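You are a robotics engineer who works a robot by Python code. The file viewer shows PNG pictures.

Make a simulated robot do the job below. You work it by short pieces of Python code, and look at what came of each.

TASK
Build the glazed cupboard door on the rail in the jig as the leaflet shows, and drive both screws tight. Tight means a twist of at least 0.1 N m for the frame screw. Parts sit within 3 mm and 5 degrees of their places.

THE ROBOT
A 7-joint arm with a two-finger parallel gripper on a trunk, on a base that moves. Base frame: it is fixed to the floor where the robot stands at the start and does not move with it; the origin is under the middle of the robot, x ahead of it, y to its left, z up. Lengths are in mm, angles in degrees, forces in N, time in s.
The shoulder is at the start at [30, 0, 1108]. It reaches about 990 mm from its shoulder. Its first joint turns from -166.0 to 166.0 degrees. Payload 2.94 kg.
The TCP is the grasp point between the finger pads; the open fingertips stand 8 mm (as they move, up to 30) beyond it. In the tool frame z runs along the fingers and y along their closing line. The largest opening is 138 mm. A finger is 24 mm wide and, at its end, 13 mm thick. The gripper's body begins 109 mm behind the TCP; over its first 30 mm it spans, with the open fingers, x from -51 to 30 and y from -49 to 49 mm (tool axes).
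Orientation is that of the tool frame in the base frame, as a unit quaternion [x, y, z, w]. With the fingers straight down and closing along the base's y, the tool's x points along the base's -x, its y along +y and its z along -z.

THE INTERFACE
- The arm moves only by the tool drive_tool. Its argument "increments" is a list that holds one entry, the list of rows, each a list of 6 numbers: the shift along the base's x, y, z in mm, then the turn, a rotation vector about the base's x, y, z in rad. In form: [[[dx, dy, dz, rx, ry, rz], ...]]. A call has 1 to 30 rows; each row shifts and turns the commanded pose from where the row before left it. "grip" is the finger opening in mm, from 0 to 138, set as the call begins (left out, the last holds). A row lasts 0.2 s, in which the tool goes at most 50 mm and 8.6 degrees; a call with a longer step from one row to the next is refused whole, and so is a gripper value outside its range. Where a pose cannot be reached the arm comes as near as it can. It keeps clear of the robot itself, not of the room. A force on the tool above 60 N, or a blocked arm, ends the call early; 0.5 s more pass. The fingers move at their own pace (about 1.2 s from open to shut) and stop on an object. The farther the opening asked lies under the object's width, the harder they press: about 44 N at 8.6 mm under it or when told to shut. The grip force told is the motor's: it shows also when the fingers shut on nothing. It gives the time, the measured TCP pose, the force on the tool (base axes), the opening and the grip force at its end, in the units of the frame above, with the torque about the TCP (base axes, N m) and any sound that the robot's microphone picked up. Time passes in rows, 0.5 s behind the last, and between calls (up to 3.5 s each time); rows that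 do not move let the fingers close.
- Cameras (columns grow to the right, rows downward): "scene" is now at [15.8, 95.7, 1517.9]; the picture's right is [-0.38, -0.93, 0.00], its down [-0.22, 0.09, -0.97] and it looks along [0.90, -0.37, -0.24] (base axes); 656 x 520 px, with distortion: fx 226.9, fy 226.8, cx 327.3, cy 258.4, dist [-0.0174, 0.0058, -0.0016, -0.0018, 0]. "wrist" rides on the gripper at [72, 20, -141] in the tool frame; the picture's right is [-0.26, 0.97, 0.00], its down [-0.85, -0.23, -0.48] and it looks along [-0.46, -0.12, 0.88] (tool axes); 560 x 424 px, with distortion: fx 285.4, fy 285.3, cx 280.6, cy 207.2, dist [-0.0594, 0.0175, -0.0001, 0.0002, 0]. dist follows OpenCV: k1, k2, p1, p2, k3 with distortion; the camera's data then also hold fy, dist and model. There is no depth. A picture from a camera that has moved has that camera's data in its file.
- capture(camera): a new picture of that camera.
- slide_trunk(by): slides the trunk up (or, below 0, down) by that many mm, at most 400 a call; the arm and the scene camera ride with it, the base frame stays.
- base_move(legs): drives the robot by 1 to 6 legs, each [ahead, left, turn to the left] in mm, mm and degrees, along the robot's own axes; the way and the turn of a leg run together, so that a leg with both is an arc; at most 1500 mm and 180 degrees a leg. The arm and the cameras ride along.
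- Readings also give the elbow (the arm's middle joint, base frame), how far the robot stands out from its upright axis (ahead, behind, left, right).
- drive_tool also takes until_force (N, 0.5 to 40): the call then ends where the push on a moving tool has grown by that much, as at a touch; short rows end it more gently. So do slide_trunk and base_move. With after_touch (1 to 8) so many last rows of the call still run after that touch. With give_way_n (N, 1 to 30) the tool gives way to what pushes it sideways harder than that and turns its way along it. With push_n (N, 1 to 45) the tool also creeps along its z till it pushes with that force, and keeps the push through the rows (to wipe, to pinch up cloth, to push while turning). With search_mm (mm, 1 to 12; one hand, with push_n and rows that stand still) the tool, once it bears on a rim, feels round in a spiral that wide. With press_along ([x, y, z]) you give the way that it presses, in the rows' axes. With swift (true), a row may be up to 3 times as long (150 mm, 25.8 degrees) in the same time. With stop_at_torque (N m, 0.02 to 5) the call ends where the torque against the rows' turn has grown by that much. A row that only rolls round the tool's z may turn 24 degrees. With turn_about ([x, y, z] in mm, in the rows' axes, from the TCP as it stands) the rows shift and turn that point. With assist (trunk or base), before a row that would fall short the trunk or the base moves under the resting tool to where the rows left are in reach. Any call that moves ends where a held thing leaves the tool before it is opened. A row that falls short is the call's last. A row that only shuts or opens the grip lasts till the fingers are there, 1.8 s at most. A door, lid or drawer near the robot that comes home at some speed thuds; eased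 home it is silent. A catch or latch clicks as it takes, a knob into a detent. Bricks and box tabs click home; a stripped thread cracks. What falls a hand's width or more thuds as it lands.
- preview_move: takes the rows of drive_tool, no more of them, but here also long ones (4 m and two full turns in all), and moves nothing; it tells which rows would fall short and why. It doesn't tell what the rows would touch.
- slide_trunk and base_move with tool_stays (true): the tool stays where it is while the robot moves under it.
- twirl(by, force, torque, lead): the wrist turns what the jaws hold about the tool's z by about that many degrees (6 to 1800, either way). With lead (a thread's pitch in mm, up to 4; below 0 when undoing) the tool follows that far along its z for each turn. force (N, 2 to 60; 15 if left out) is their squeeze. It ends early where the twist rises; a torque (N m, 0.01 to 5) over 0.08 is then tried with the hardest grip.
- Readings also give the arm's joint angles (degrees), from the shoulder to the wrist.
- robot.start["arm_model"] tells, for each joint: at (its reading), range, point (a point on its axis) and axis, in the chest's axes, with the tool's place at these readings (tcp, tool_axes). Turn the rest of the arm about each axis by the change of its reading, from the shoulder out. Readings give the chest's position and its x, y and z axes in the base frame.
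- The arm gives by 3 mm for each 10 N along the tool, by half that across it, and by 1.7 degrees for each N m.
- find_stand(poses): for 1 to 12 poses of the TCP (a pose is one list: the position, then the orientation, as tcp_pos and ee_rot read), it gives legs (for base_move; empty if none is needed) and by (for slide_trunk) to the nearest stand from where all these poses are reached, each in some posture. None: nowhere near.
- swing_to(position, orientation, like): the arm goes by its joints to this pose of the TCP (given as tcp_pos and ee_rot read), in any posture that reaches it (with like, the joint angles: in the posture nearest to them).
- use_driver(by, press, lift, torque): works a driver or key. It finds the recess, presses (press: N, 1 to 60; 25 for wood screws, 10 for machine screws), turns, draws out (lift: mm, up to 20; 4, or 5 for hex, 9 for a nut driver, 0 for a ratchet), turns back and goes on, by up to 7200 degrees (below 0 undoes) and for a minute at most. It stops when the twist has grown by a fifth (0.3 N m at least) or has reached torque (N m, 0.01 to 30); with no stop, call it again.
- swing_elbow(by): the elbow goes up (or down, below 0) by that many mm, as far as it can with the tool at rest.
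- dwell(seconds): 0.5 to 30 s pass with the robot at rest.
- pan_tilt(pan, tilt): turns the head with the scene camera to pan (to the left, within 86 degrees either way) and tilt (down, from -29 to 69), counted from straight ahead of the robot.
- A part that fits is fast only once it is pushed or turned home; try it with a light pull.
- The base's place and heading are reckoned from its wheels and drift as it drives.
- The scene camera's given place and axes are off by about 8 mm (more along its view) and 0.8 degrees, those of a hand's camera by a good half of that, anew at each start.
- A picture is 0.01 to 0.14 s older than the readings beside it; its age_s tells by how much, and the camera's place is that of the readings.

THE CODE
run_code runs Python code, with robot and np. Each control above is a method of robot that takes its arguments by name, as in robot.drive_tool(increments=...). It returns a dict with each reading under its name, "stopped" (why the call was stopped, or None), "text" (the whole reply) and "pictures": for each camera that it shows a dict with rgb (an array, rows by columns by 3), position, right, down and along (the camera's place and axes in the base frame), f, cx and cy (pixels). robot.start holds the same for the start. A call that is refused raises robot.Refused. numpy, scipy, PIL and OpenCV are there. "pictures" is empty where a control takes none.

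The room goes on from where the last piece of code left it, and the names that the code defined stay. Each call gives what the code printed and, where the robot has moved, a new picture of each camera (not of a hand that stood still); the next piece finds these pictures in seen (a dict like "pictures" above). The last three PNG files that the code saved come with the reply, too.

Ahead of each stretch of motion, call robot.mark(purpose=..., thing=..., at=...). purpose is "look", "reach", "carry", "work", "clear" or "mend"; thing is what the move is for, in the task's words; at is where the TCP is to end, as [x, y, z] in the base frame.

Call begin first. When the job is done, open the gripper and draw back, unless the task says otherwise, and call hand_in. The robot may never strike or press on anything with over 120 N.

Request:
begin()

```text
The code runs in /workdir/runs/start0.
time: 0.0
tcp_pos: [167.3, -294.1, 1169.4]
ee_rot: [0.0, 1.0, 0.0, -0.001]
wrist_force: [-0.5, -0.7, 0.4]
torque: [0.0, -0.01, -0.03]
grip_width: 138.0
grasp_force: 0.0
joint angles: [10.1, -14.8, -44.9, 109.7, -10.5, 81.0, -52.4]
elbow: [-40.2, -13.9, 1464.0]
trunk travel left (down, up): [-328.0, 125.0]
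robot x, y, heading: [2.3, -2.1, 0.2]
stands out: [283.0, 283.0, 283.0, 387.0]
chest position: [-0.0, 1.3, 1107.5]
chest axes: [[1.0, 0.0, 0.0], [0.0, 1.0, 0.0], [0.0, 0.0, 1.0]]
head pan, tilt: [-22.3, 14.0]
at 0 s; pictures: scene, wrist
```

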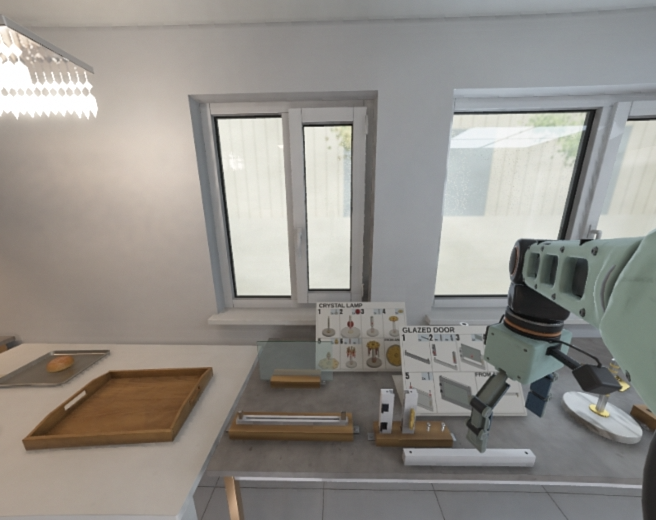

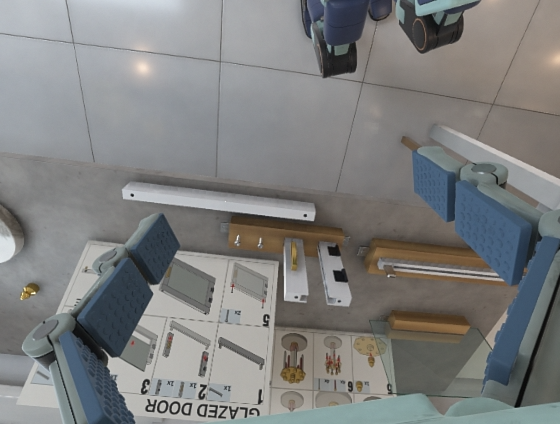

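```python
import cv2, json
from PIL import Image
print(robot.start.keys())
print(robot.start['arm_model'])
for k,v in robot.start['pictures'].items():
    print(k,{a:b for a,b in v.items() if a!='rgb'})
def crop(p,x0,y0,x1,y1,s,name,rot=False):
    im=p['rgb'][y0:y1,x0:x1]
    im=cv2.resize(im,None,fx=s,fy=s,interpolation=cv2.INTER_CUBIC)
    if rot: im=im[::-1,::-1]
    Image.fromarray(im).save(name)
P=robot.start['pictures']
crop(P['scene'],210,290,656,490,3,'a.png')
crop(P['wrist'],0,160,560,424,2.5,'b.png',True)
```

```text
dict_keys(['stopped', 'text', 'time', 'tcp_pos', 'ee_rot', 'wrist_force', 'torque', 'grip_width', 'grasp_force', 'joint angles', 'elbow', 'trunk travel left (down, up)', 'robot x, y, heading', 'stands out', 'chest position', 'chest axes', 'head pan, tilt', 'pictures', 'arm_model'])
{'at': [10.06, -14.77, -44.91, 109.71, -10.5, 81.01, -52.36], 'range': [[-164.0, 164.0], [-84.0, 118.0], [-147.0, 147.0], [2.0, 147.0], [-164.0, 164.0], [-115.0, 115.0], [-172.0, 172.0]], 'point': [[30.0, 0.0, -140.0], [30.0, 0.0, 0.0], [2.9, 4.8, 104.4], [-41.5, -11.8, 354.3], [24.3, -107.4, 370.0], [167.9, -293.5, 332.9], [167.9, -293.5, 262.9]], 'axis': [[0.0, 0.0, -1.0], [0.1747, 0.9846, 0.0], [-0.251, 0.0445, 0.967], [0.7959, 0.578, 0.18], [0.6033, -0.7821, -0.1561], [0.7918, 0.6108, 0.0001], [0.0002, -0.0001, -1.0]], 'slides': [False, False, False, False, False, False, False], 'tcp': [167.9, -293.6, 60.9], 'tool_axes': [[-1.0, 0.0, -0.0002], [0.0, 1.0, -0.0001], [0.0002, -0.0001, -1.0]]}
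scene {'position': array([  15.8,   95.7, 1517.9]), 'right': array([-0.3792, -0.9253,  0.    ]), 'down': array([-0.2245,  0.092 , -0.9701]), 'along': array([ 0.8977, -0.3679, -0.2427]), 'f': 226.9, 'cx': 327.3, 'cy': 258.4, 'fy': 226.8, 'dist': array([-0.0174,  0.0058, -0.0016, -0.0018,  0.    ]), 'model': 'radial', 'age_s': 0.049}
wrist {'position': array([  95.7, -273.3, 1310.6]), 'right': array([ 2.613e-01,  9.653e-01, -4.000e-04]), 'down': array([ 0.849 , -0.2296,  0.4759]), 'along': array([ 0.4592, -0.1247, -0.8795]), 'f': 285.4, 'cx': 280.6, 'cy': 207.2, 'fy': 285.3, 'dist': array([-0.0594,  0.0175, -0.0001,  0.0002,  0.    ]), 'model': 'radial', 'age_s': 0.017}
at 0 s; pictures: a.png, b.png
```

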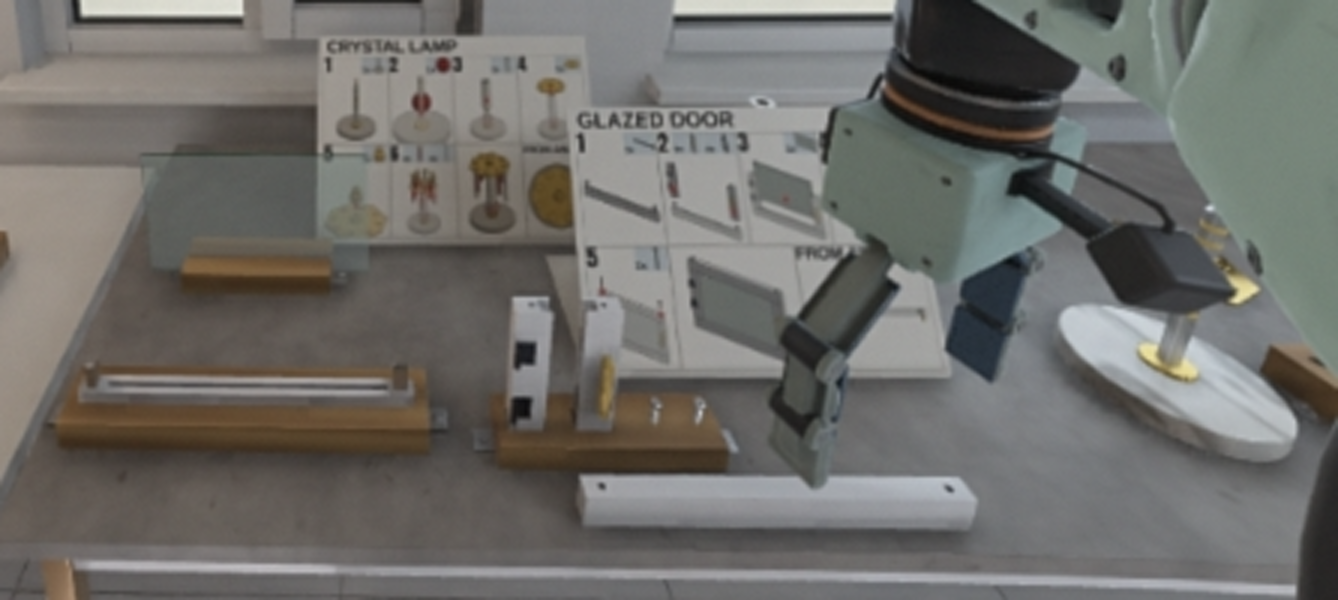

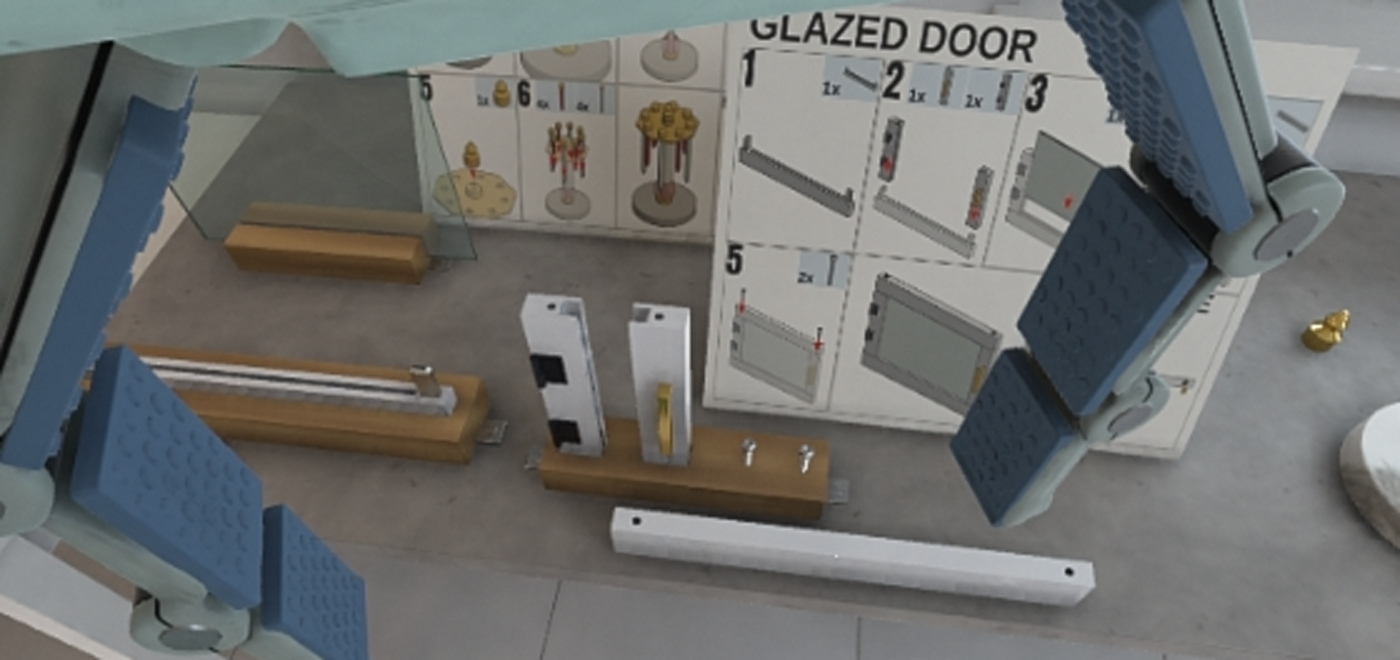

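```python
def ray(p,u,v):
    K=np.array([[p['f'],0,p['cx']],[0,p.get('fy',p['f']),p['cy']],[0,0,1.]])
    xy=cv2.undistortPoints(np.array([[[u,v]]],float),K,np.array(p['dist'],float))[0,0]
    d=xy[0]*np.array(p['right'])+xy[1]*np.array(p['down'])+np.array(p['along'])
    return np.array(p['position'],float),d/np.linalg.norm(d)
def proj(p,X):
    X=np.atleast_2d(np.array(X,float))-p['position']
    c=np.stack([X@p['right'],X@p['down'],X@p['along']],1)
    K=np.array([[p['f'],0,p['cx']],[0,p.get('fy',p['f']),p['cy']],[0,0,1.]])
    return cv2.projectPoints(c,np.zeros(3),np.zeros(3),K,np.array(p['dist'],float))[0][:,0]
def tri(obs):
    A=np.zeros((3,3));b=np.zeros(3);R=[]
    for p,u,v in obs:
        o,d=ray(p,u,v);M=np.eye(3)-np.outer(d,d);A+=M;b+=M@o;R.append((o,M))
    X=np.linalg.solve(A,b)
    return X.round(1),[round(float(np.linalg.norm(M@(X-o))),1) for o,M in R]
def onz(p,u,v,z):
    o,d=ray(p,u,v);return (o+d*(z-o[2])/d[2]).round(1)
S0,W0=P['scene'],P['wrist']
def sa(x,y): return (S0,210+(x+.5)/3-.5,290+(y+.5)/3-.5)
def wb(x,y): return (W0,559-((x+.5)/2.5-.5),423-((y+.5)/2.5-.5))
print('rail hole L',tri([sa(602,486),wb(636,521)]))
print('rail hole R',tri([sa(949,488),wb(1069,572)]))
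print('screw1',tri([sa(656,403),wb(749,445)]))
print('screw2',tri([sa(700,403),wb(807,452)]))
print('tenon R',tri([sa(401,367),wb(421,369)]))
print('stile1 top',tri([sa(531,301),wb(552,306)]))
robot.mark(purpose='look',thing='table with the door parts',at=robot.start['tcp_pos'])
r=robot.pan_tilt(pan=-50,tilt=35)
print(r['text'])
```

```text
rail hole L (array([ 366.9, -299.5,  842.7]), [0.9, 0.9])
rail hole R (array([ 243.9, -604.4,  834. ]), [1.2, 1.2])
screw1 (array([ 401.4, -398.4,  857.6]), [1.4, 1.4])
screw2 (array([ 383.7, -440.1,  857.3]), [1.3, 1.3])
tenon R (array([ 517.3, -164.1,  887.5]), [2.6, 2.6])
stile1 top (array([ 457. , -274.6,  981.1]), [0.7, 0.7])
time: 1.3
tcp_pos: [167.3, -294.1, 1169.4]
ee_rot: [0.0, 1.0, 0.0, -0.001]
wrist_force: [-0.6, 0.3, -0.6]
torque: [-0.01, 0.02, 0.02]
grip_width: 138.0
grasp_force: 0.2
joint angles: [10.1, -14.8, -44.9, 109.7, -10.5, 81.0, -52.4]
elbow: [-40.2, -13.9, 1464.0]
trunk travel left (down, up): [-328.0, 125.0]
robot x, y, heading: [2.3, -2.1, 0.2]
stands out: [283.0, 283.0, 283.0, 387.0]
chest position: [-0.0, 1.3, 1107.5]
chest axes: [[1.0, 0.0, 0.0], [0.0, 1.0, 0.0], [0.0, 0.0, 1.0]]
head pan, tilt: [-49.9, 34.9]
at 1 s; pictures: scene, wrist
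```

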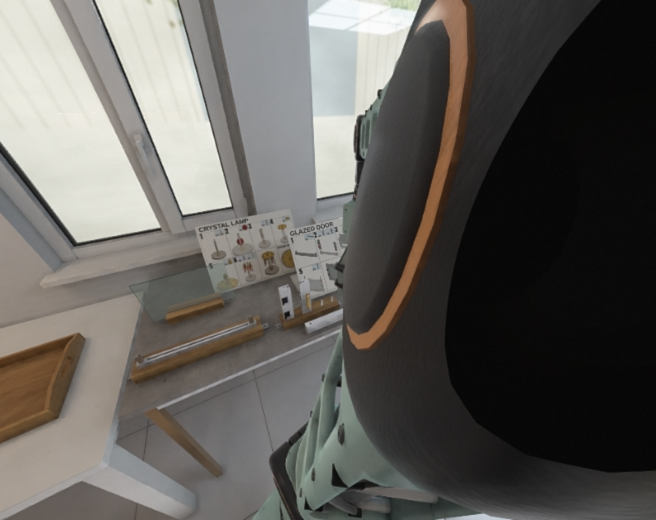

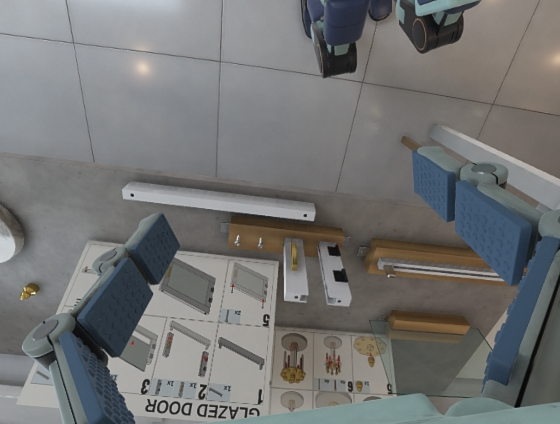

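```python
S1=seen['scene']
robot.mark(purpose='look',thing='jig and door parts',at=robot.start['tcp_pos'])
r=robot.pan_tilt(pan=-5,tilt=25)
S2=robot.capture(camera='scene')['pictures']['scene']
def avgcap(cam,n=6):
    ps=[robot.capture(camera=cam)['pictures'][cam] for _ in range(n)]
    p=dict(ps[-1]);p['rgb']=np.mean([q['rgb'].astype(float) for q in ps],0).round().astype(np.uint8)
    return p
S2=avgcap('scene');W1=avgcap('wrist')
crop(S2,270,250,656,490,3.5,'a.png')
crop(W1,210,200,360,320,8,'b.png',True)
crop(W1,60,230,290,424,5,'c.png',True)
```

```text
at 2 s; pictures: scene, wrist, a.png, b.png, c.png
```

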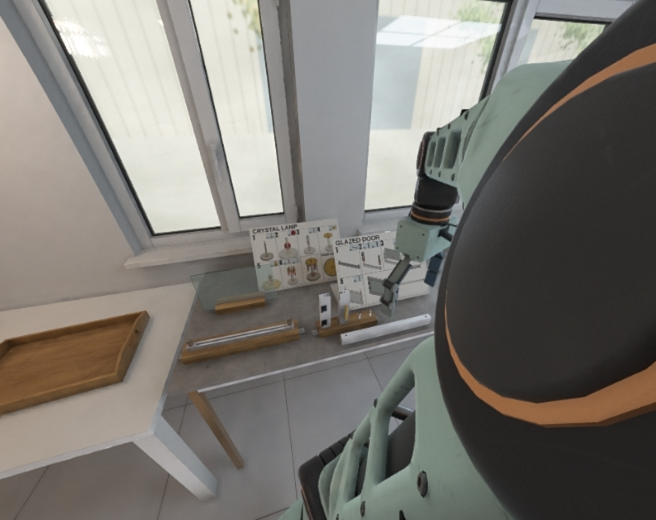

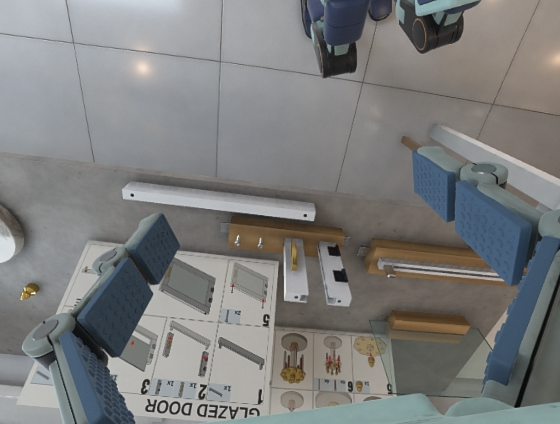

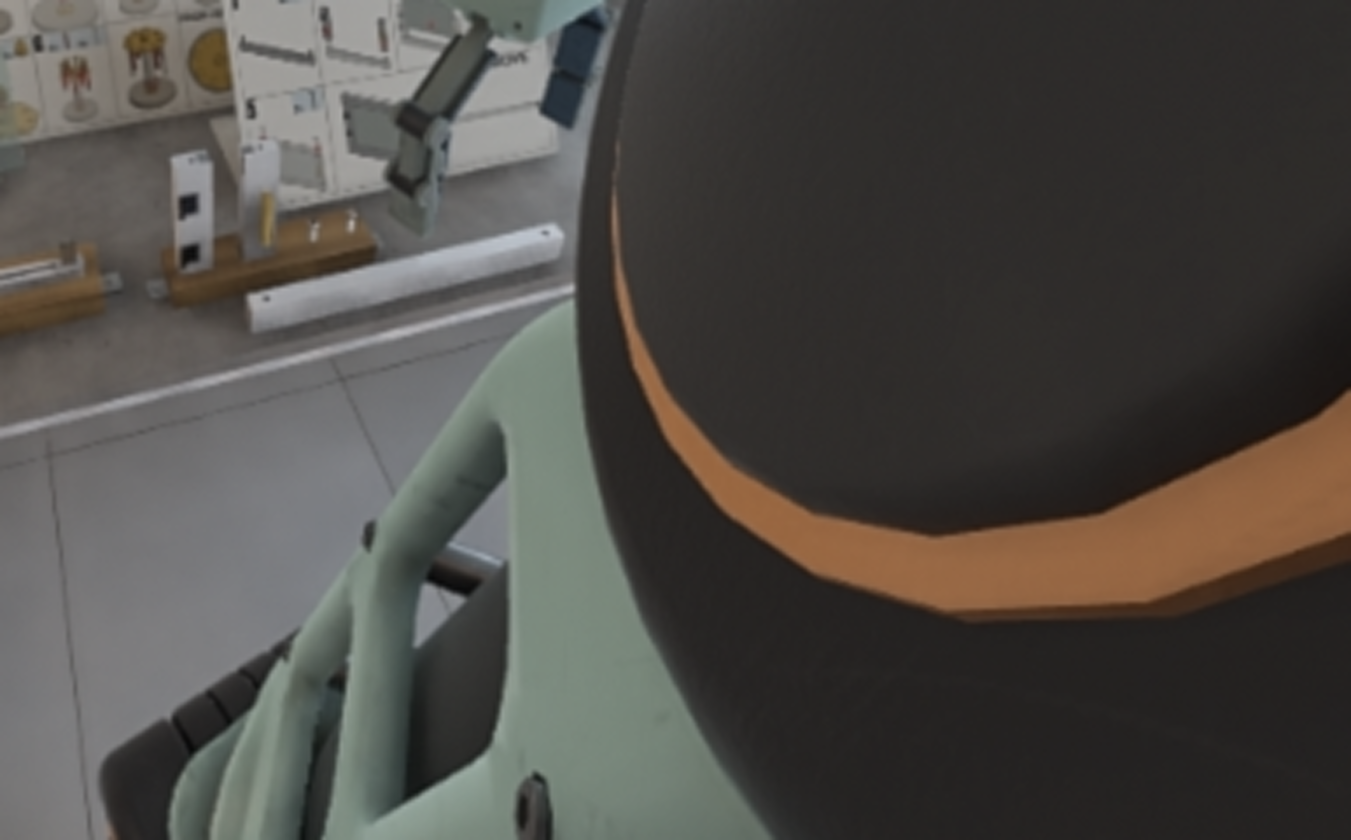

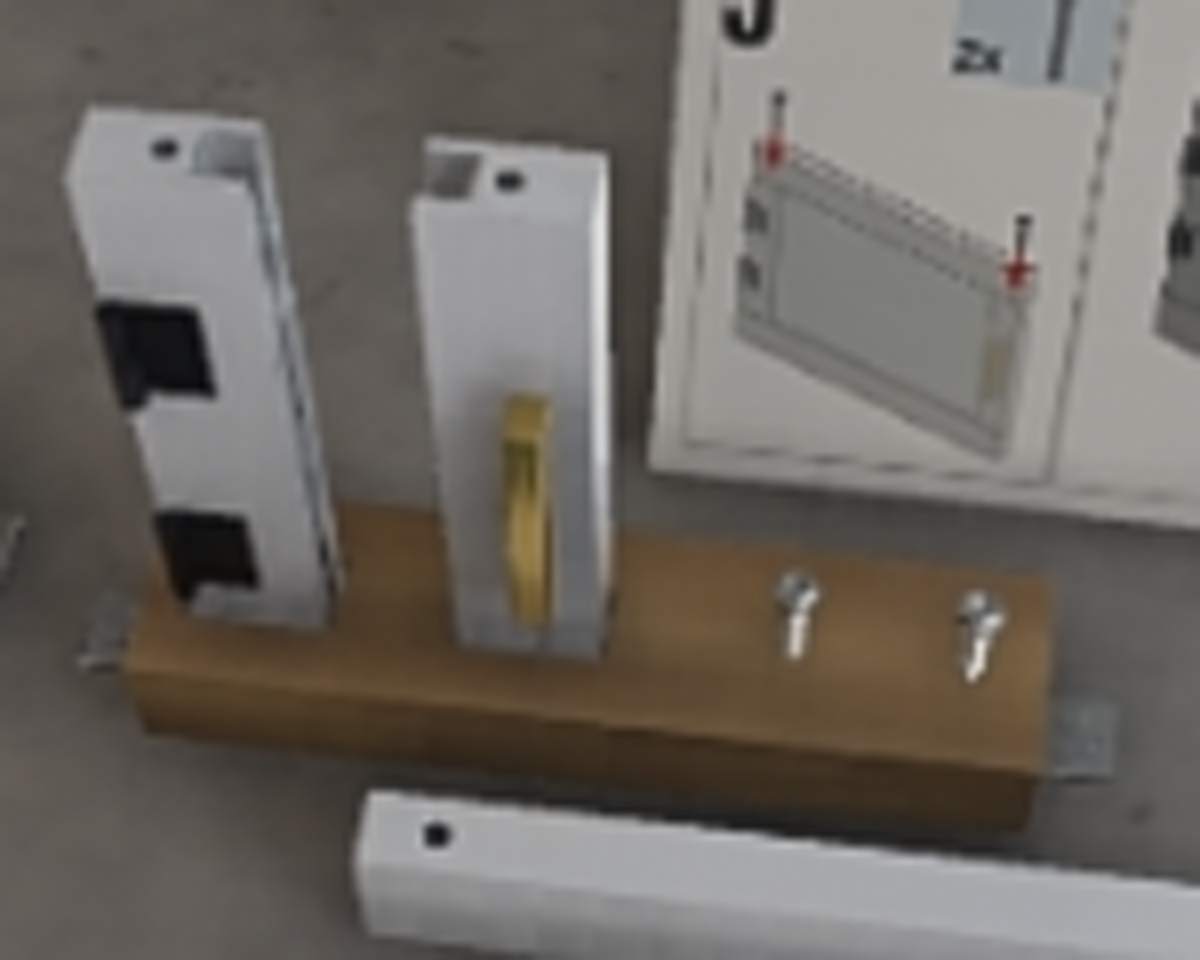

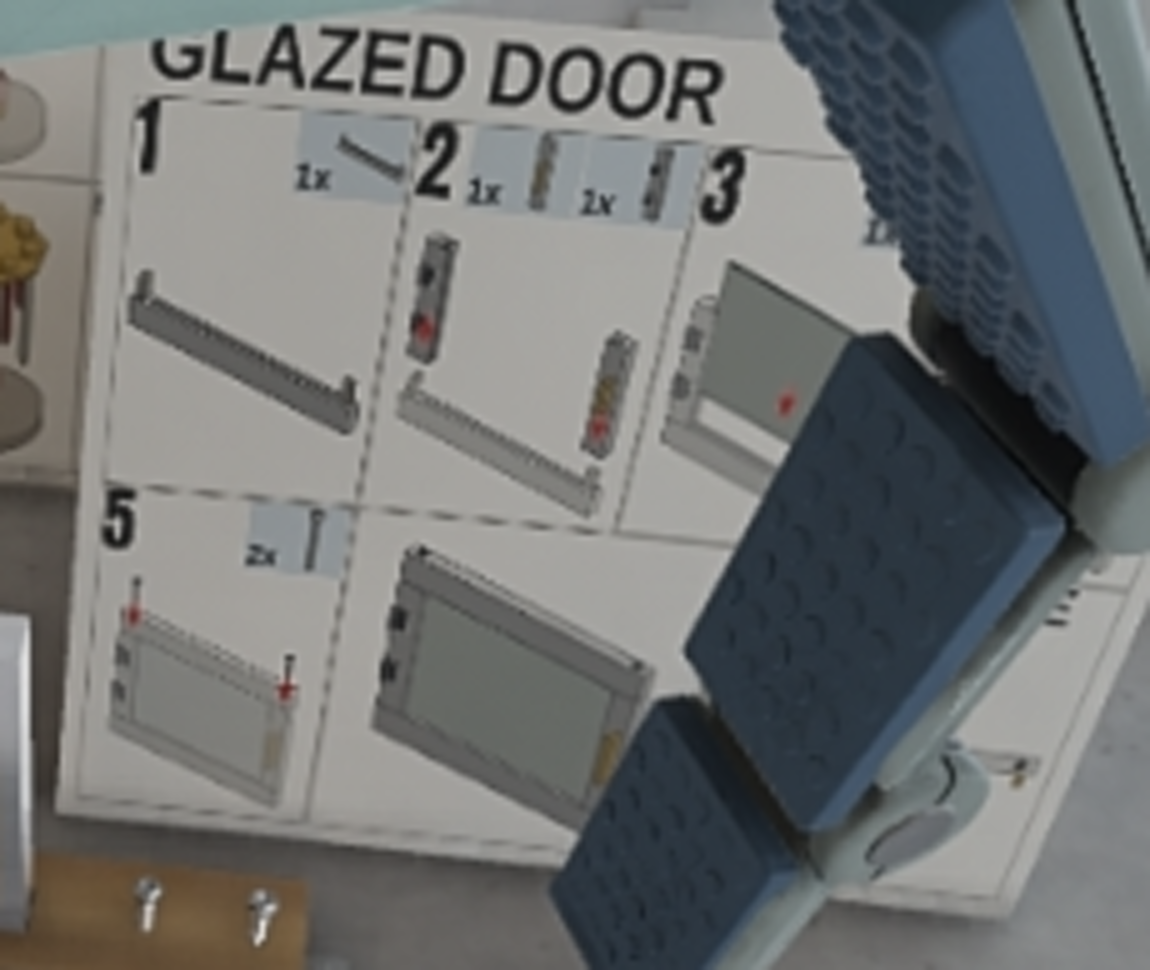

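```python
from scipy.spatial.transform import Rotation as Ro, Slerp
TH=np.radians(-22.0)
U=np.array([np.cos(TH),np.sin(TH),0]);V=np.array([-np.sin(TH),np.cos(TH),0]);Z=np.array([0,0,1.])
def B(u,v,z): return u*U+v*V+z*Z
def T(X): X=np.array(X,float);return np.array([X@U,X@V,X[2]]).round(1)
R0=Ro.from_quat([0,1,0,0])
def yawR(a): return Ro.from_euler('z',a,degrees=True)*R0
last=r
def show(r):
    R=Ro.from_quat(r['ee_rot']);e=(R*R0.inv()).as_euler('ZYX',degrees=True)
    print('t',r['time'],'stop',r['stopped'],'uvz',T(r['tcp_pos']),'ypr',e.round(2),'F',T(r['wrist_force']),'M',r['torque'],'w',r['grip_width'],'gf',r['grasp_force'],'q',r['joint angles'])
    ex={k:v for k,v in r.items() if k not in robot.start}
    if ex: print(ex)
def rows_path(pts,Rs,p0=None,Rstart=None,step=40,ang=7.5,smooth=True):
    p0=np.array(last['tcp_pos'],float) if p0 is None else p0
    Rstart=Ro.from_quat(last['ee_rot']) if Rstart is None else Rstart
    Pn=[p0]+[np.array(p,float) for p in pts];RR=[Rstart]+list(Rs)
    c=[0]
    for i in range(len(pts)):
        c.append(c[-1]+max(np.linalg.norm(Pn[i+1]-Pn[i])/step,np.degrees((RR[i+1]*RR[i].inv()).magnitude())/ang,1e-3))
    n=int(np.ceil(c[-1]))+(2 if smooth and c[-1]>1 else 0)
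    w=np.ones(n)
    if smooth and n>=4: w[0]=w[-1]=0.35;w[1]=w[-2]=0.75
    s=np.r_[0,np.cumsum(w)]/w.sum()*c[-1];s[-1]=c[-1]
    PP=np.stack([np.interp(s,c,[p[k] for p in Pn]) for k in range(3)],1)
    Q=Slerp(c,Ro.concatenate(RR))(s)
    return [list(map(float,np.r_[PP[i+1]-PP[i],(Q[i+1]*Q[i].inv()).as_rotvec()])) for i in range(n)]
def drive(rows,**kw):
    global last
    last=robot.drive_tool(increments=[rows],**kw);show(last);return last
def go(pts,Rs,step=40,ang=7.5,**kw): return drive(rows_path(pts,Rs,step=step,ang=ang),**kw)
VIEWS={}
def snap(name,n=4):
    p=avgcap('wrist',n);p['tcp']=np.array(last['tcp_pos'],float);p['q']=np.array(last['ee_rot'],float);p['w']=last['grip_width'];VIEWS[name]=p;return p
snap('w0')
print('pane corners',tri([sa(367,268),wb(475,258)]),tri([sa(152,268),wb(205,237)]))
print(T(tri([sa(367,268),wb(475,258)])[0]),T(tri([sa(152,268),wb(205,237)])[0]))
print('tenonL',T(onz(*sa(91,365),887.5)),'tenonR',T([517.3,-164.1,887.5]))
tgt=B(370,-160,1135)
robot.mark(purpose='reach',thing='hinge stile',at=B(527,-83,965).tolist())
go([tgt],[yawR(-42)])
p=snap('w1');crop(p,100,150,500,424,3,'a.png',True)
```

```text
pane corners (array([ 714.6, -211.7,  826.6]), [0.8, 0.8]) (array([817.5,  55.2, 833.3]), [1.9, 1.9])
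[741.9  71.4 826.6] [737.3 357.4 833.3]
tenonL [541.4 361.8 887.5] tenonR [541.1  41.6 887.5]
t 4.3 stop None uvz [ 369.2 -158.6 1135.2] ypr [-42.09  -0.12  -0.32] F [-0.5 -0.1 -0.4] M [-0.01, 0.02, -0.02] w 138.0 gf 0.0 q [10.2, 0.2, -38.1, 105.4, 0.0, 74.3, -6.3]
{"joints allow a turn about the tool's z of": [170.0, -160.0]}
at 4 s; pictures: scene, wrist, a.png
```

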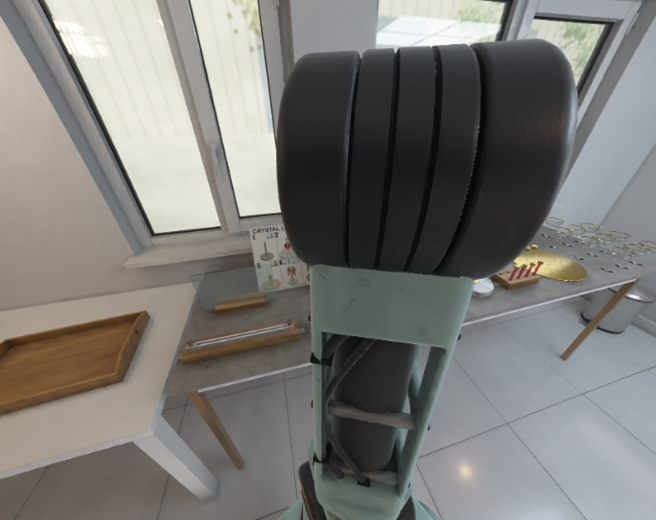

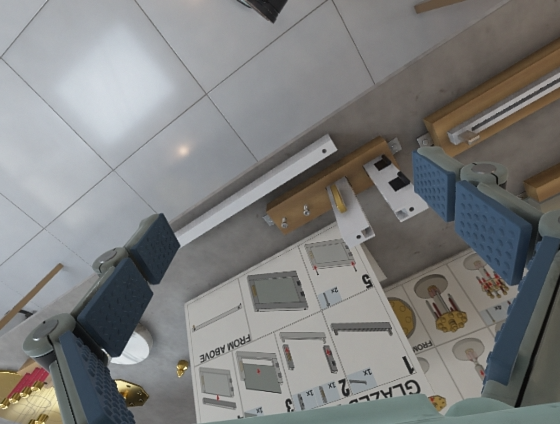

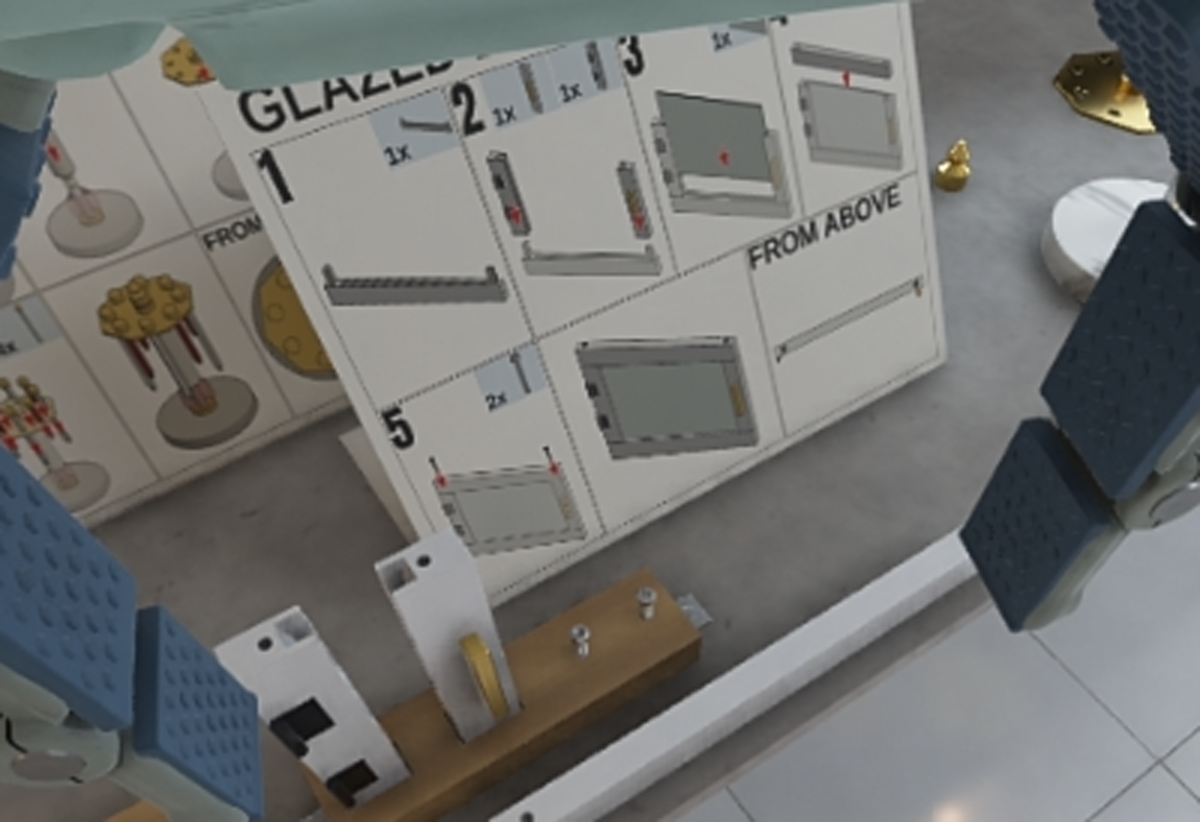

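```python
S3=avgcap('scene')
crop(S3,456,200,656,340,6,'a.png')
crop(S0,420,300,520,360,10,'b.png')
crop(p,255,135,425,255,7,'c.png',True)
for z in (850,900,950,1000,1050): print(T(onz(*sa(762,103),z)))
```

```text
[1114.9 -681.6  850. ]
[1029.9 -623.5  900. ]
[ 944.8 -565.3  950. ]
[ 859.7 -507.3 1000. ]
[ 774.7 -449.2 1050. ]
at 4 s; pictures: a.png, b.png, c.png
```

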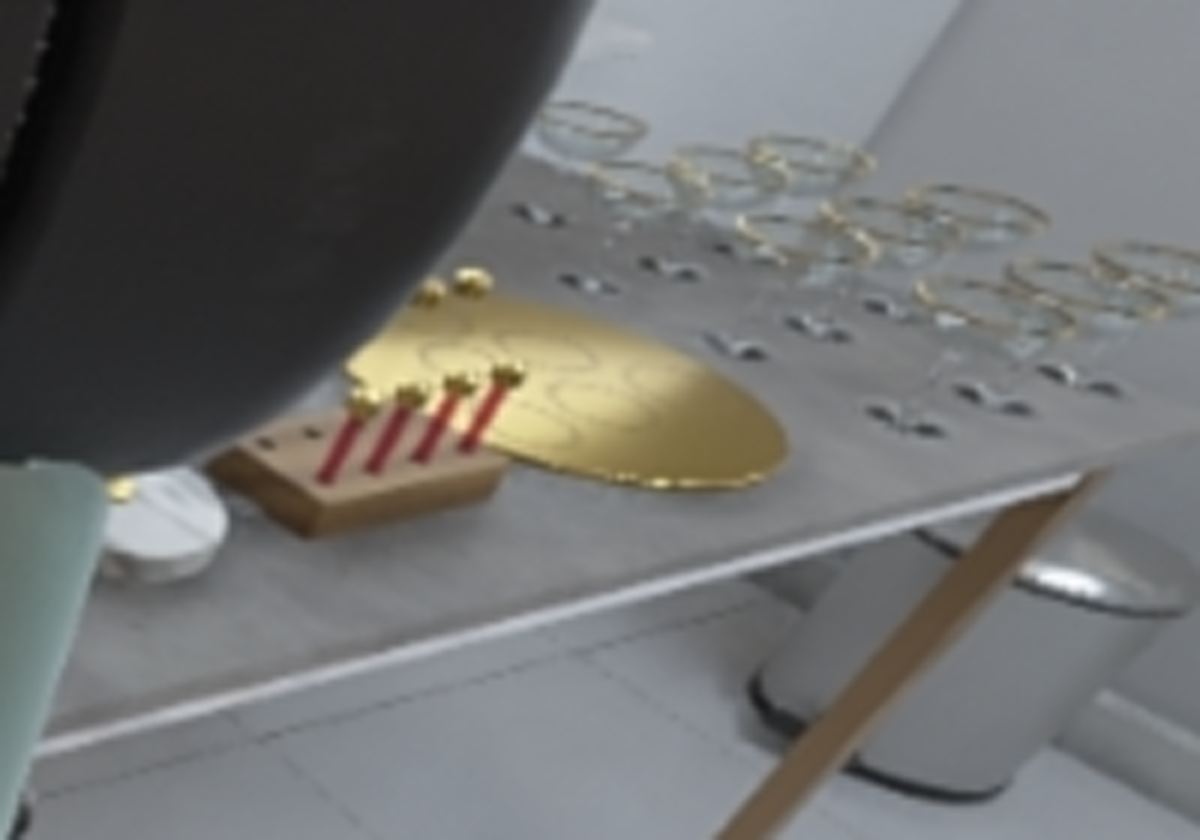

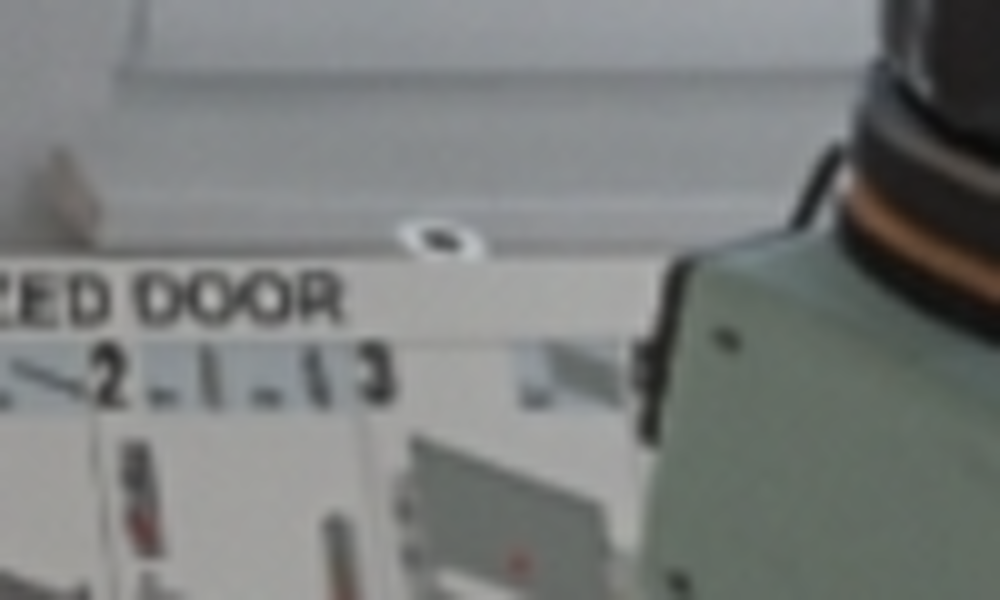

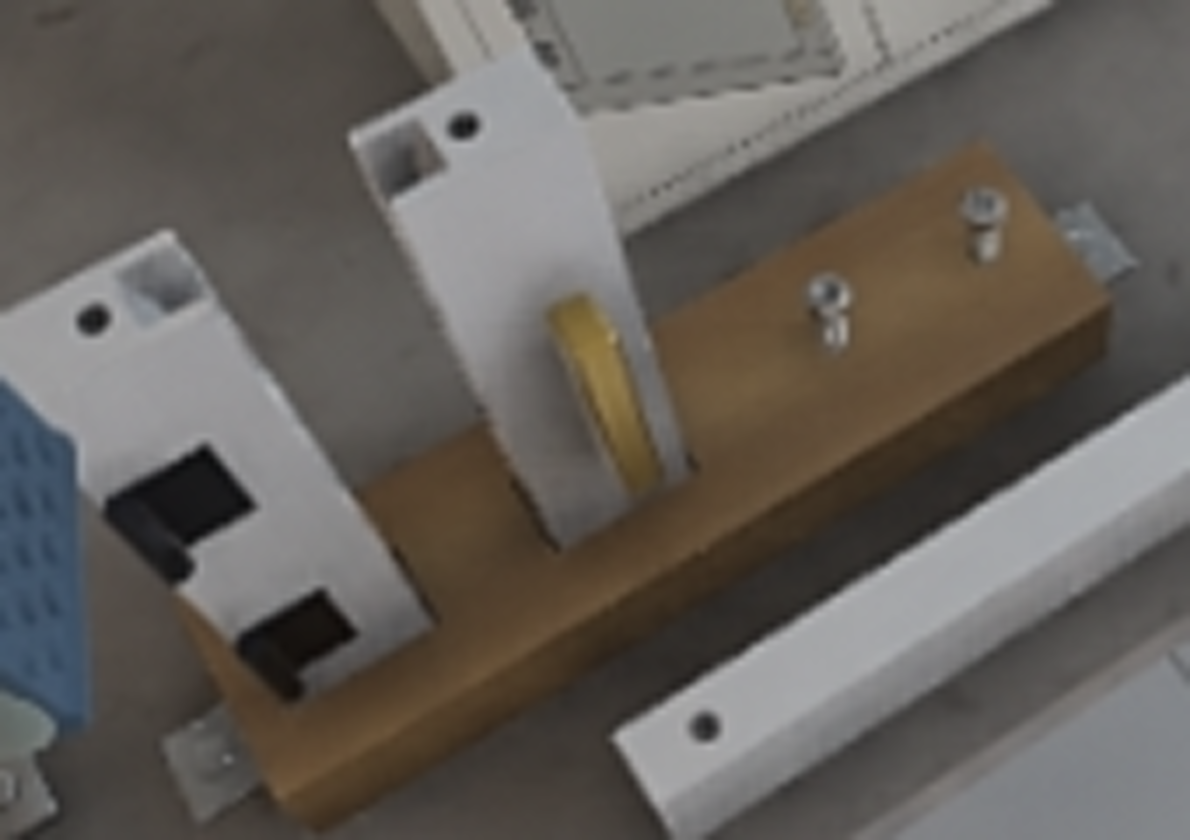

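```python
print('leg',T(onz(S3,240,466,0)),'white leg',T(onz(S3,207,497,0)),'edge',T(onz(S2,300,367,812)),T(onz(S2,200,391,812)),'white corner',T(onz(S2,150,428,750)))
q=yawR(-112).as_quat().tolist()
poses=[B(*x).tolist()+q for x in [(527,-83,965),(541,362,1060),(740,215,980),(740,215,1100),(541,200,1210),(452,-305,825),(521,-219,857),(541,42,1060)]]
print(robot.find_stand(poses=poses)['text'])
def cc(p,x0,y0,x1,y1,s,rot=True):
    def f(x,y):
        a=(x+.5)/s-.5;b=(y+.5)/s-.5
        return (p,x1-1-a,y1-1-b) if rot else (p,x0+a,y0+b)
    return f
f0=cc(VIEWS['w0'],210,200,360,320,8);f1=cc(VIEWS['w1'],255,135,425,255,7)
for n,a,b in [('st1',(165,149),(93,319)),('st2',(510,181),(463,126)),('sc1',(797,585),(829,291)),('sc2',(980,607),(984,204)),('rail',(437,834),(705,726))]:
    X,e=tri([f0(*a),f1(*b)]);print(n,T(X),e)
```

```text
leg [466.2 376.9   0. ] white leg [393.4 519.2   0. ] edge [395.6  32.5 812. ] [402.3 323.8 812. ] white corner [370.6 463.8 750. ]
legs: [[225.0, -75.0, 0.0]]
by: 0.0
st1 [535.4 -80.4 974.3] [1.0, 1.0]
st2 [ 533.1 -152.4  975.4] [0.8, 0.8]
sc1 [ 530.8 -218.8  851.3] [0.6, 0.6]
sc2 [ 529.6 -264.1  851.4] [0.6, 0.6]
rail [ 461.6 -138.2  830.1] [0.6, 0.6]
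at 4 s; pictures: scene, wrist
```

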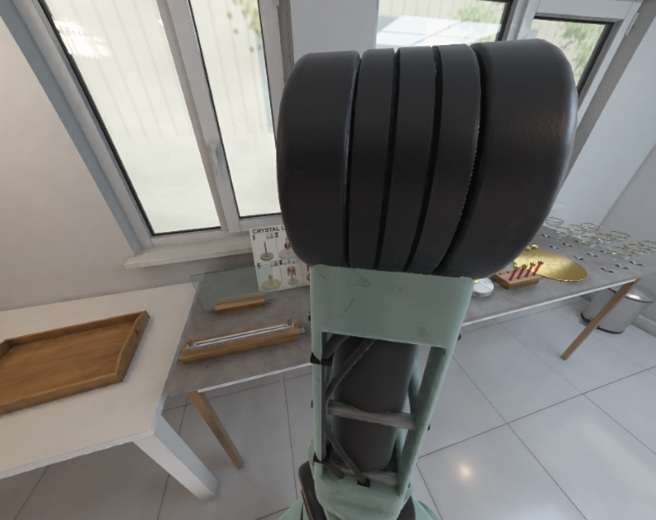

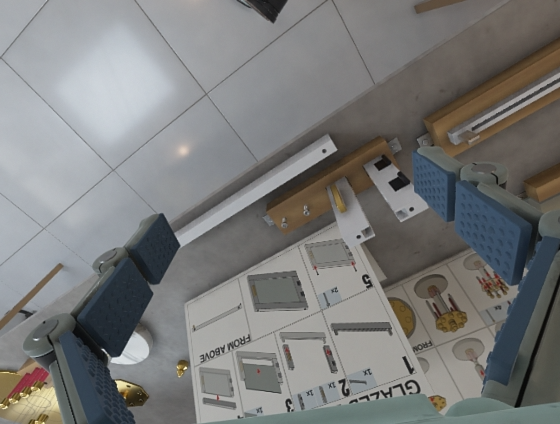

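```python
AM=robot.start['arm_model']
from scipy.optimize import least_squares
def fk(qd):
    R=Ro.identity();t=np.zeros(3);pts=[]
    for i in range(7):
        a=np.array(AM['axis'][i]);a/=np.linalg.norm(a);pt=np.array(AM['point'][i])
        pts.append(R.apply(pt)+t)
        Ri=Ro.from_rotvec(a*np.radians(qd[i]-AM['at'][i]));ti=pt-Ri.apply(pt)
        t=R.apply(ti)+t;R=R*Ri
    return R.apply(AM['tcp'])+t,R*Ro.from_matrix(np.array(AM['tool_axes']).T),pts
a,b,_=fk(last['joint angles']);print(a+last['chest position'],last['tcp_pos'],b.as_quat(),last['ee_rot'])
pl=[(535,-80,955),(545,362,1060),(745,215,980),(745,215,1060),(545,200,1210),(458,-305,820),(530,-219,850),(545,42,1060)]
for du,dv in [(0,0),(80,50),(110,50),(110,90),(140,60)]:
    out=[]
    for x in pl:
        rr=robot.find_stand(poses=[B(x[0]-du,x[1]-dv,x[2]).tolist()+q]);out.append((rr.get('legs'),rr.get('by')))
    print(du,dv,out)
print('wheels',T(onz(W0,337,75,60)),T(onz(W0,435,50,60)),'edge',T(onz(W0,100,163,803)),T(onz(W0,400,200,803)))
print(last['text'])
```

```text
[ 284.23097519 -283.95799951 1134.54520853] [282.9, -285.4, 1135.2] [ 3.58448820e-01  9.33547933e-01 -1.49788093e-03  6.76019868e-04] [0.359, 0.933, -0.003, 0.0]
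0 0 [([], 0.0), ([[75.0, 0.0, 0.0]], 100.0), ([[225.0, 0.0, 0.0]], 0.0), ([[225.0, 0.0, 0.0]], 0.0), ([[75.0, 0.0, 0.0]], 100.0), ([], 0.0), ([], 0.0), ([], 0.0)]
80 50 [([], 0.0), ([], 0.0), ([[150.0, 0.0, 0.0]], 0.0), ([[150.0, 0.0, 0.0]], 0.0), ([], 100.0), ([], 0.0), ([], 0.0), ([], 0.0)]
110 50 [([], 0.0), ([], 0.0), ([[75.0, 0.0, 0.0]], 0.0), ([[75.0, 0.0, 0.0]], 100.0), ([], 0.0), ([], 0.0), ([], 0.0), ([], 0.0)]
110 90 [([], 0.0), ([], 0.0), ([[75.0, 0.0, 0.0]], 0.0), ([[75.0, 0.0, 0.0]], 100.0), ([], 0.0), ([], 0.0), ([], 0.0), ([], 0.0)]
140 60 [([], 0.0), ([], 0.0), ([[75.0, 0.0, 0.0]], 0.0), ([[75.0, 0.0, 0.0]], 0.0), ([], 0.0), ([], 0.0), ([], 0.0), ([], 0.0)]
wheels [234.4  15.9  60. ] [ 93.1 381.   60. ] edge [ 409.9 -538.5  803. ] [418.7  51.8 803. ]
time: 4.3
tcp_pos: [282.9, -285.4, 1135.2]
ee_rot: [0.359, 0.933, -0.003, 0.0]
wrist_force: [-0.5, 0.1, -0.4]
torque: [-0.01, 0.02, -0.02]
grip_width: 138.0
grasp_force: 0.0
joint angles: [10.2, 0.2, -38.1, 105.4, 0.0, 74.3, -6.3]
elbow: [52.4, -29.0, 1465.5]
joints allow a turn about the tool's z of: [170.0, -160.0]
trunk travel left (down, up): [-328.0, 125.0]
robot x, y, heading: [2.3, -2.1, 0.2]
stands out: [351.0, 283.0, 283.0, 359.0]
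chest position: [-0.0, 1.4, 1107.5]
chest axes: [[1.0, 0.0, 0.0], [0.0, 1.0, -0.0001], [0.0, 0.0001, 1.0]]
head pan, tilt: [-38.3, 32.4]
at 4 s; pictures: scene, wrist
```

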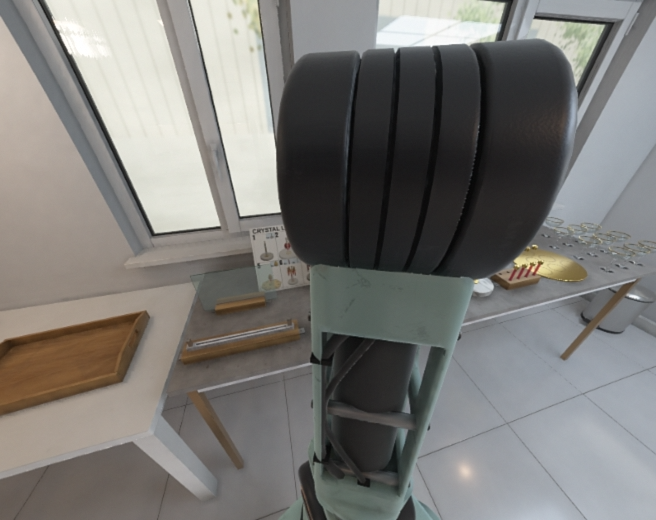

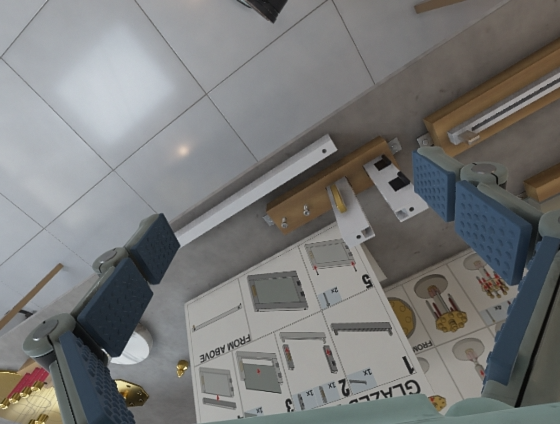

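```python
print(S3['along'],S2['along'])
robot.mark(purpose='reach',thing='hinge stile',at=B(535,-80,955).tolist())
last=robot.base_move(legs=[[185,-28,0]]);show(last);print(last['robot x, y, heading'],last['chest position'])
snap('w2')
if not last['stopped']:
    go([B(535,-80,1030)],[yawR(-112)],grip=64)
    p=snap('w3');crop(p,130,100,430,330,4,'a.png',True)
crop(VIEWS['w2'],0,0,560,424,2,'b.png',True)
```

```text
[ 0.6624 -0.5236 -0.5358] [ 0.6624 -0.5236 -0.5358]
t 6.0 stop None uvz [ 551.3 -115.8 1133.6] ypr [-4.184e+01 -2.600e-01 -3.000e-02] F [ 0.4  0.3 -0.2] M [-0.01, -0.01, 0.02] w 138.0 gf 0.1 q [10.2, 0.0, -38.2, 105.6, 0.0, 74.1, -6.5]
[186.0, -35.0, 0.2] [184.3, -27.5, 1107.0]
t 8.9 stop None uvz [ 536.6  -78.  1030.9] ypr [-1.1192e+02  3.0000e-02 -2.5000e-01] F [-0.   0.1  0.5] M [0.0, -0.01, 0.0] w 64.4 gf 0.1 q [9.1, 1.5, -35.7, 122.2, 1.1, 56.8, 66.7]
{"joints allow a turn about the tool's z of": [100.0, -240.0]}
at 9 s; pictures: scene, wrist, a.png, b.png
```

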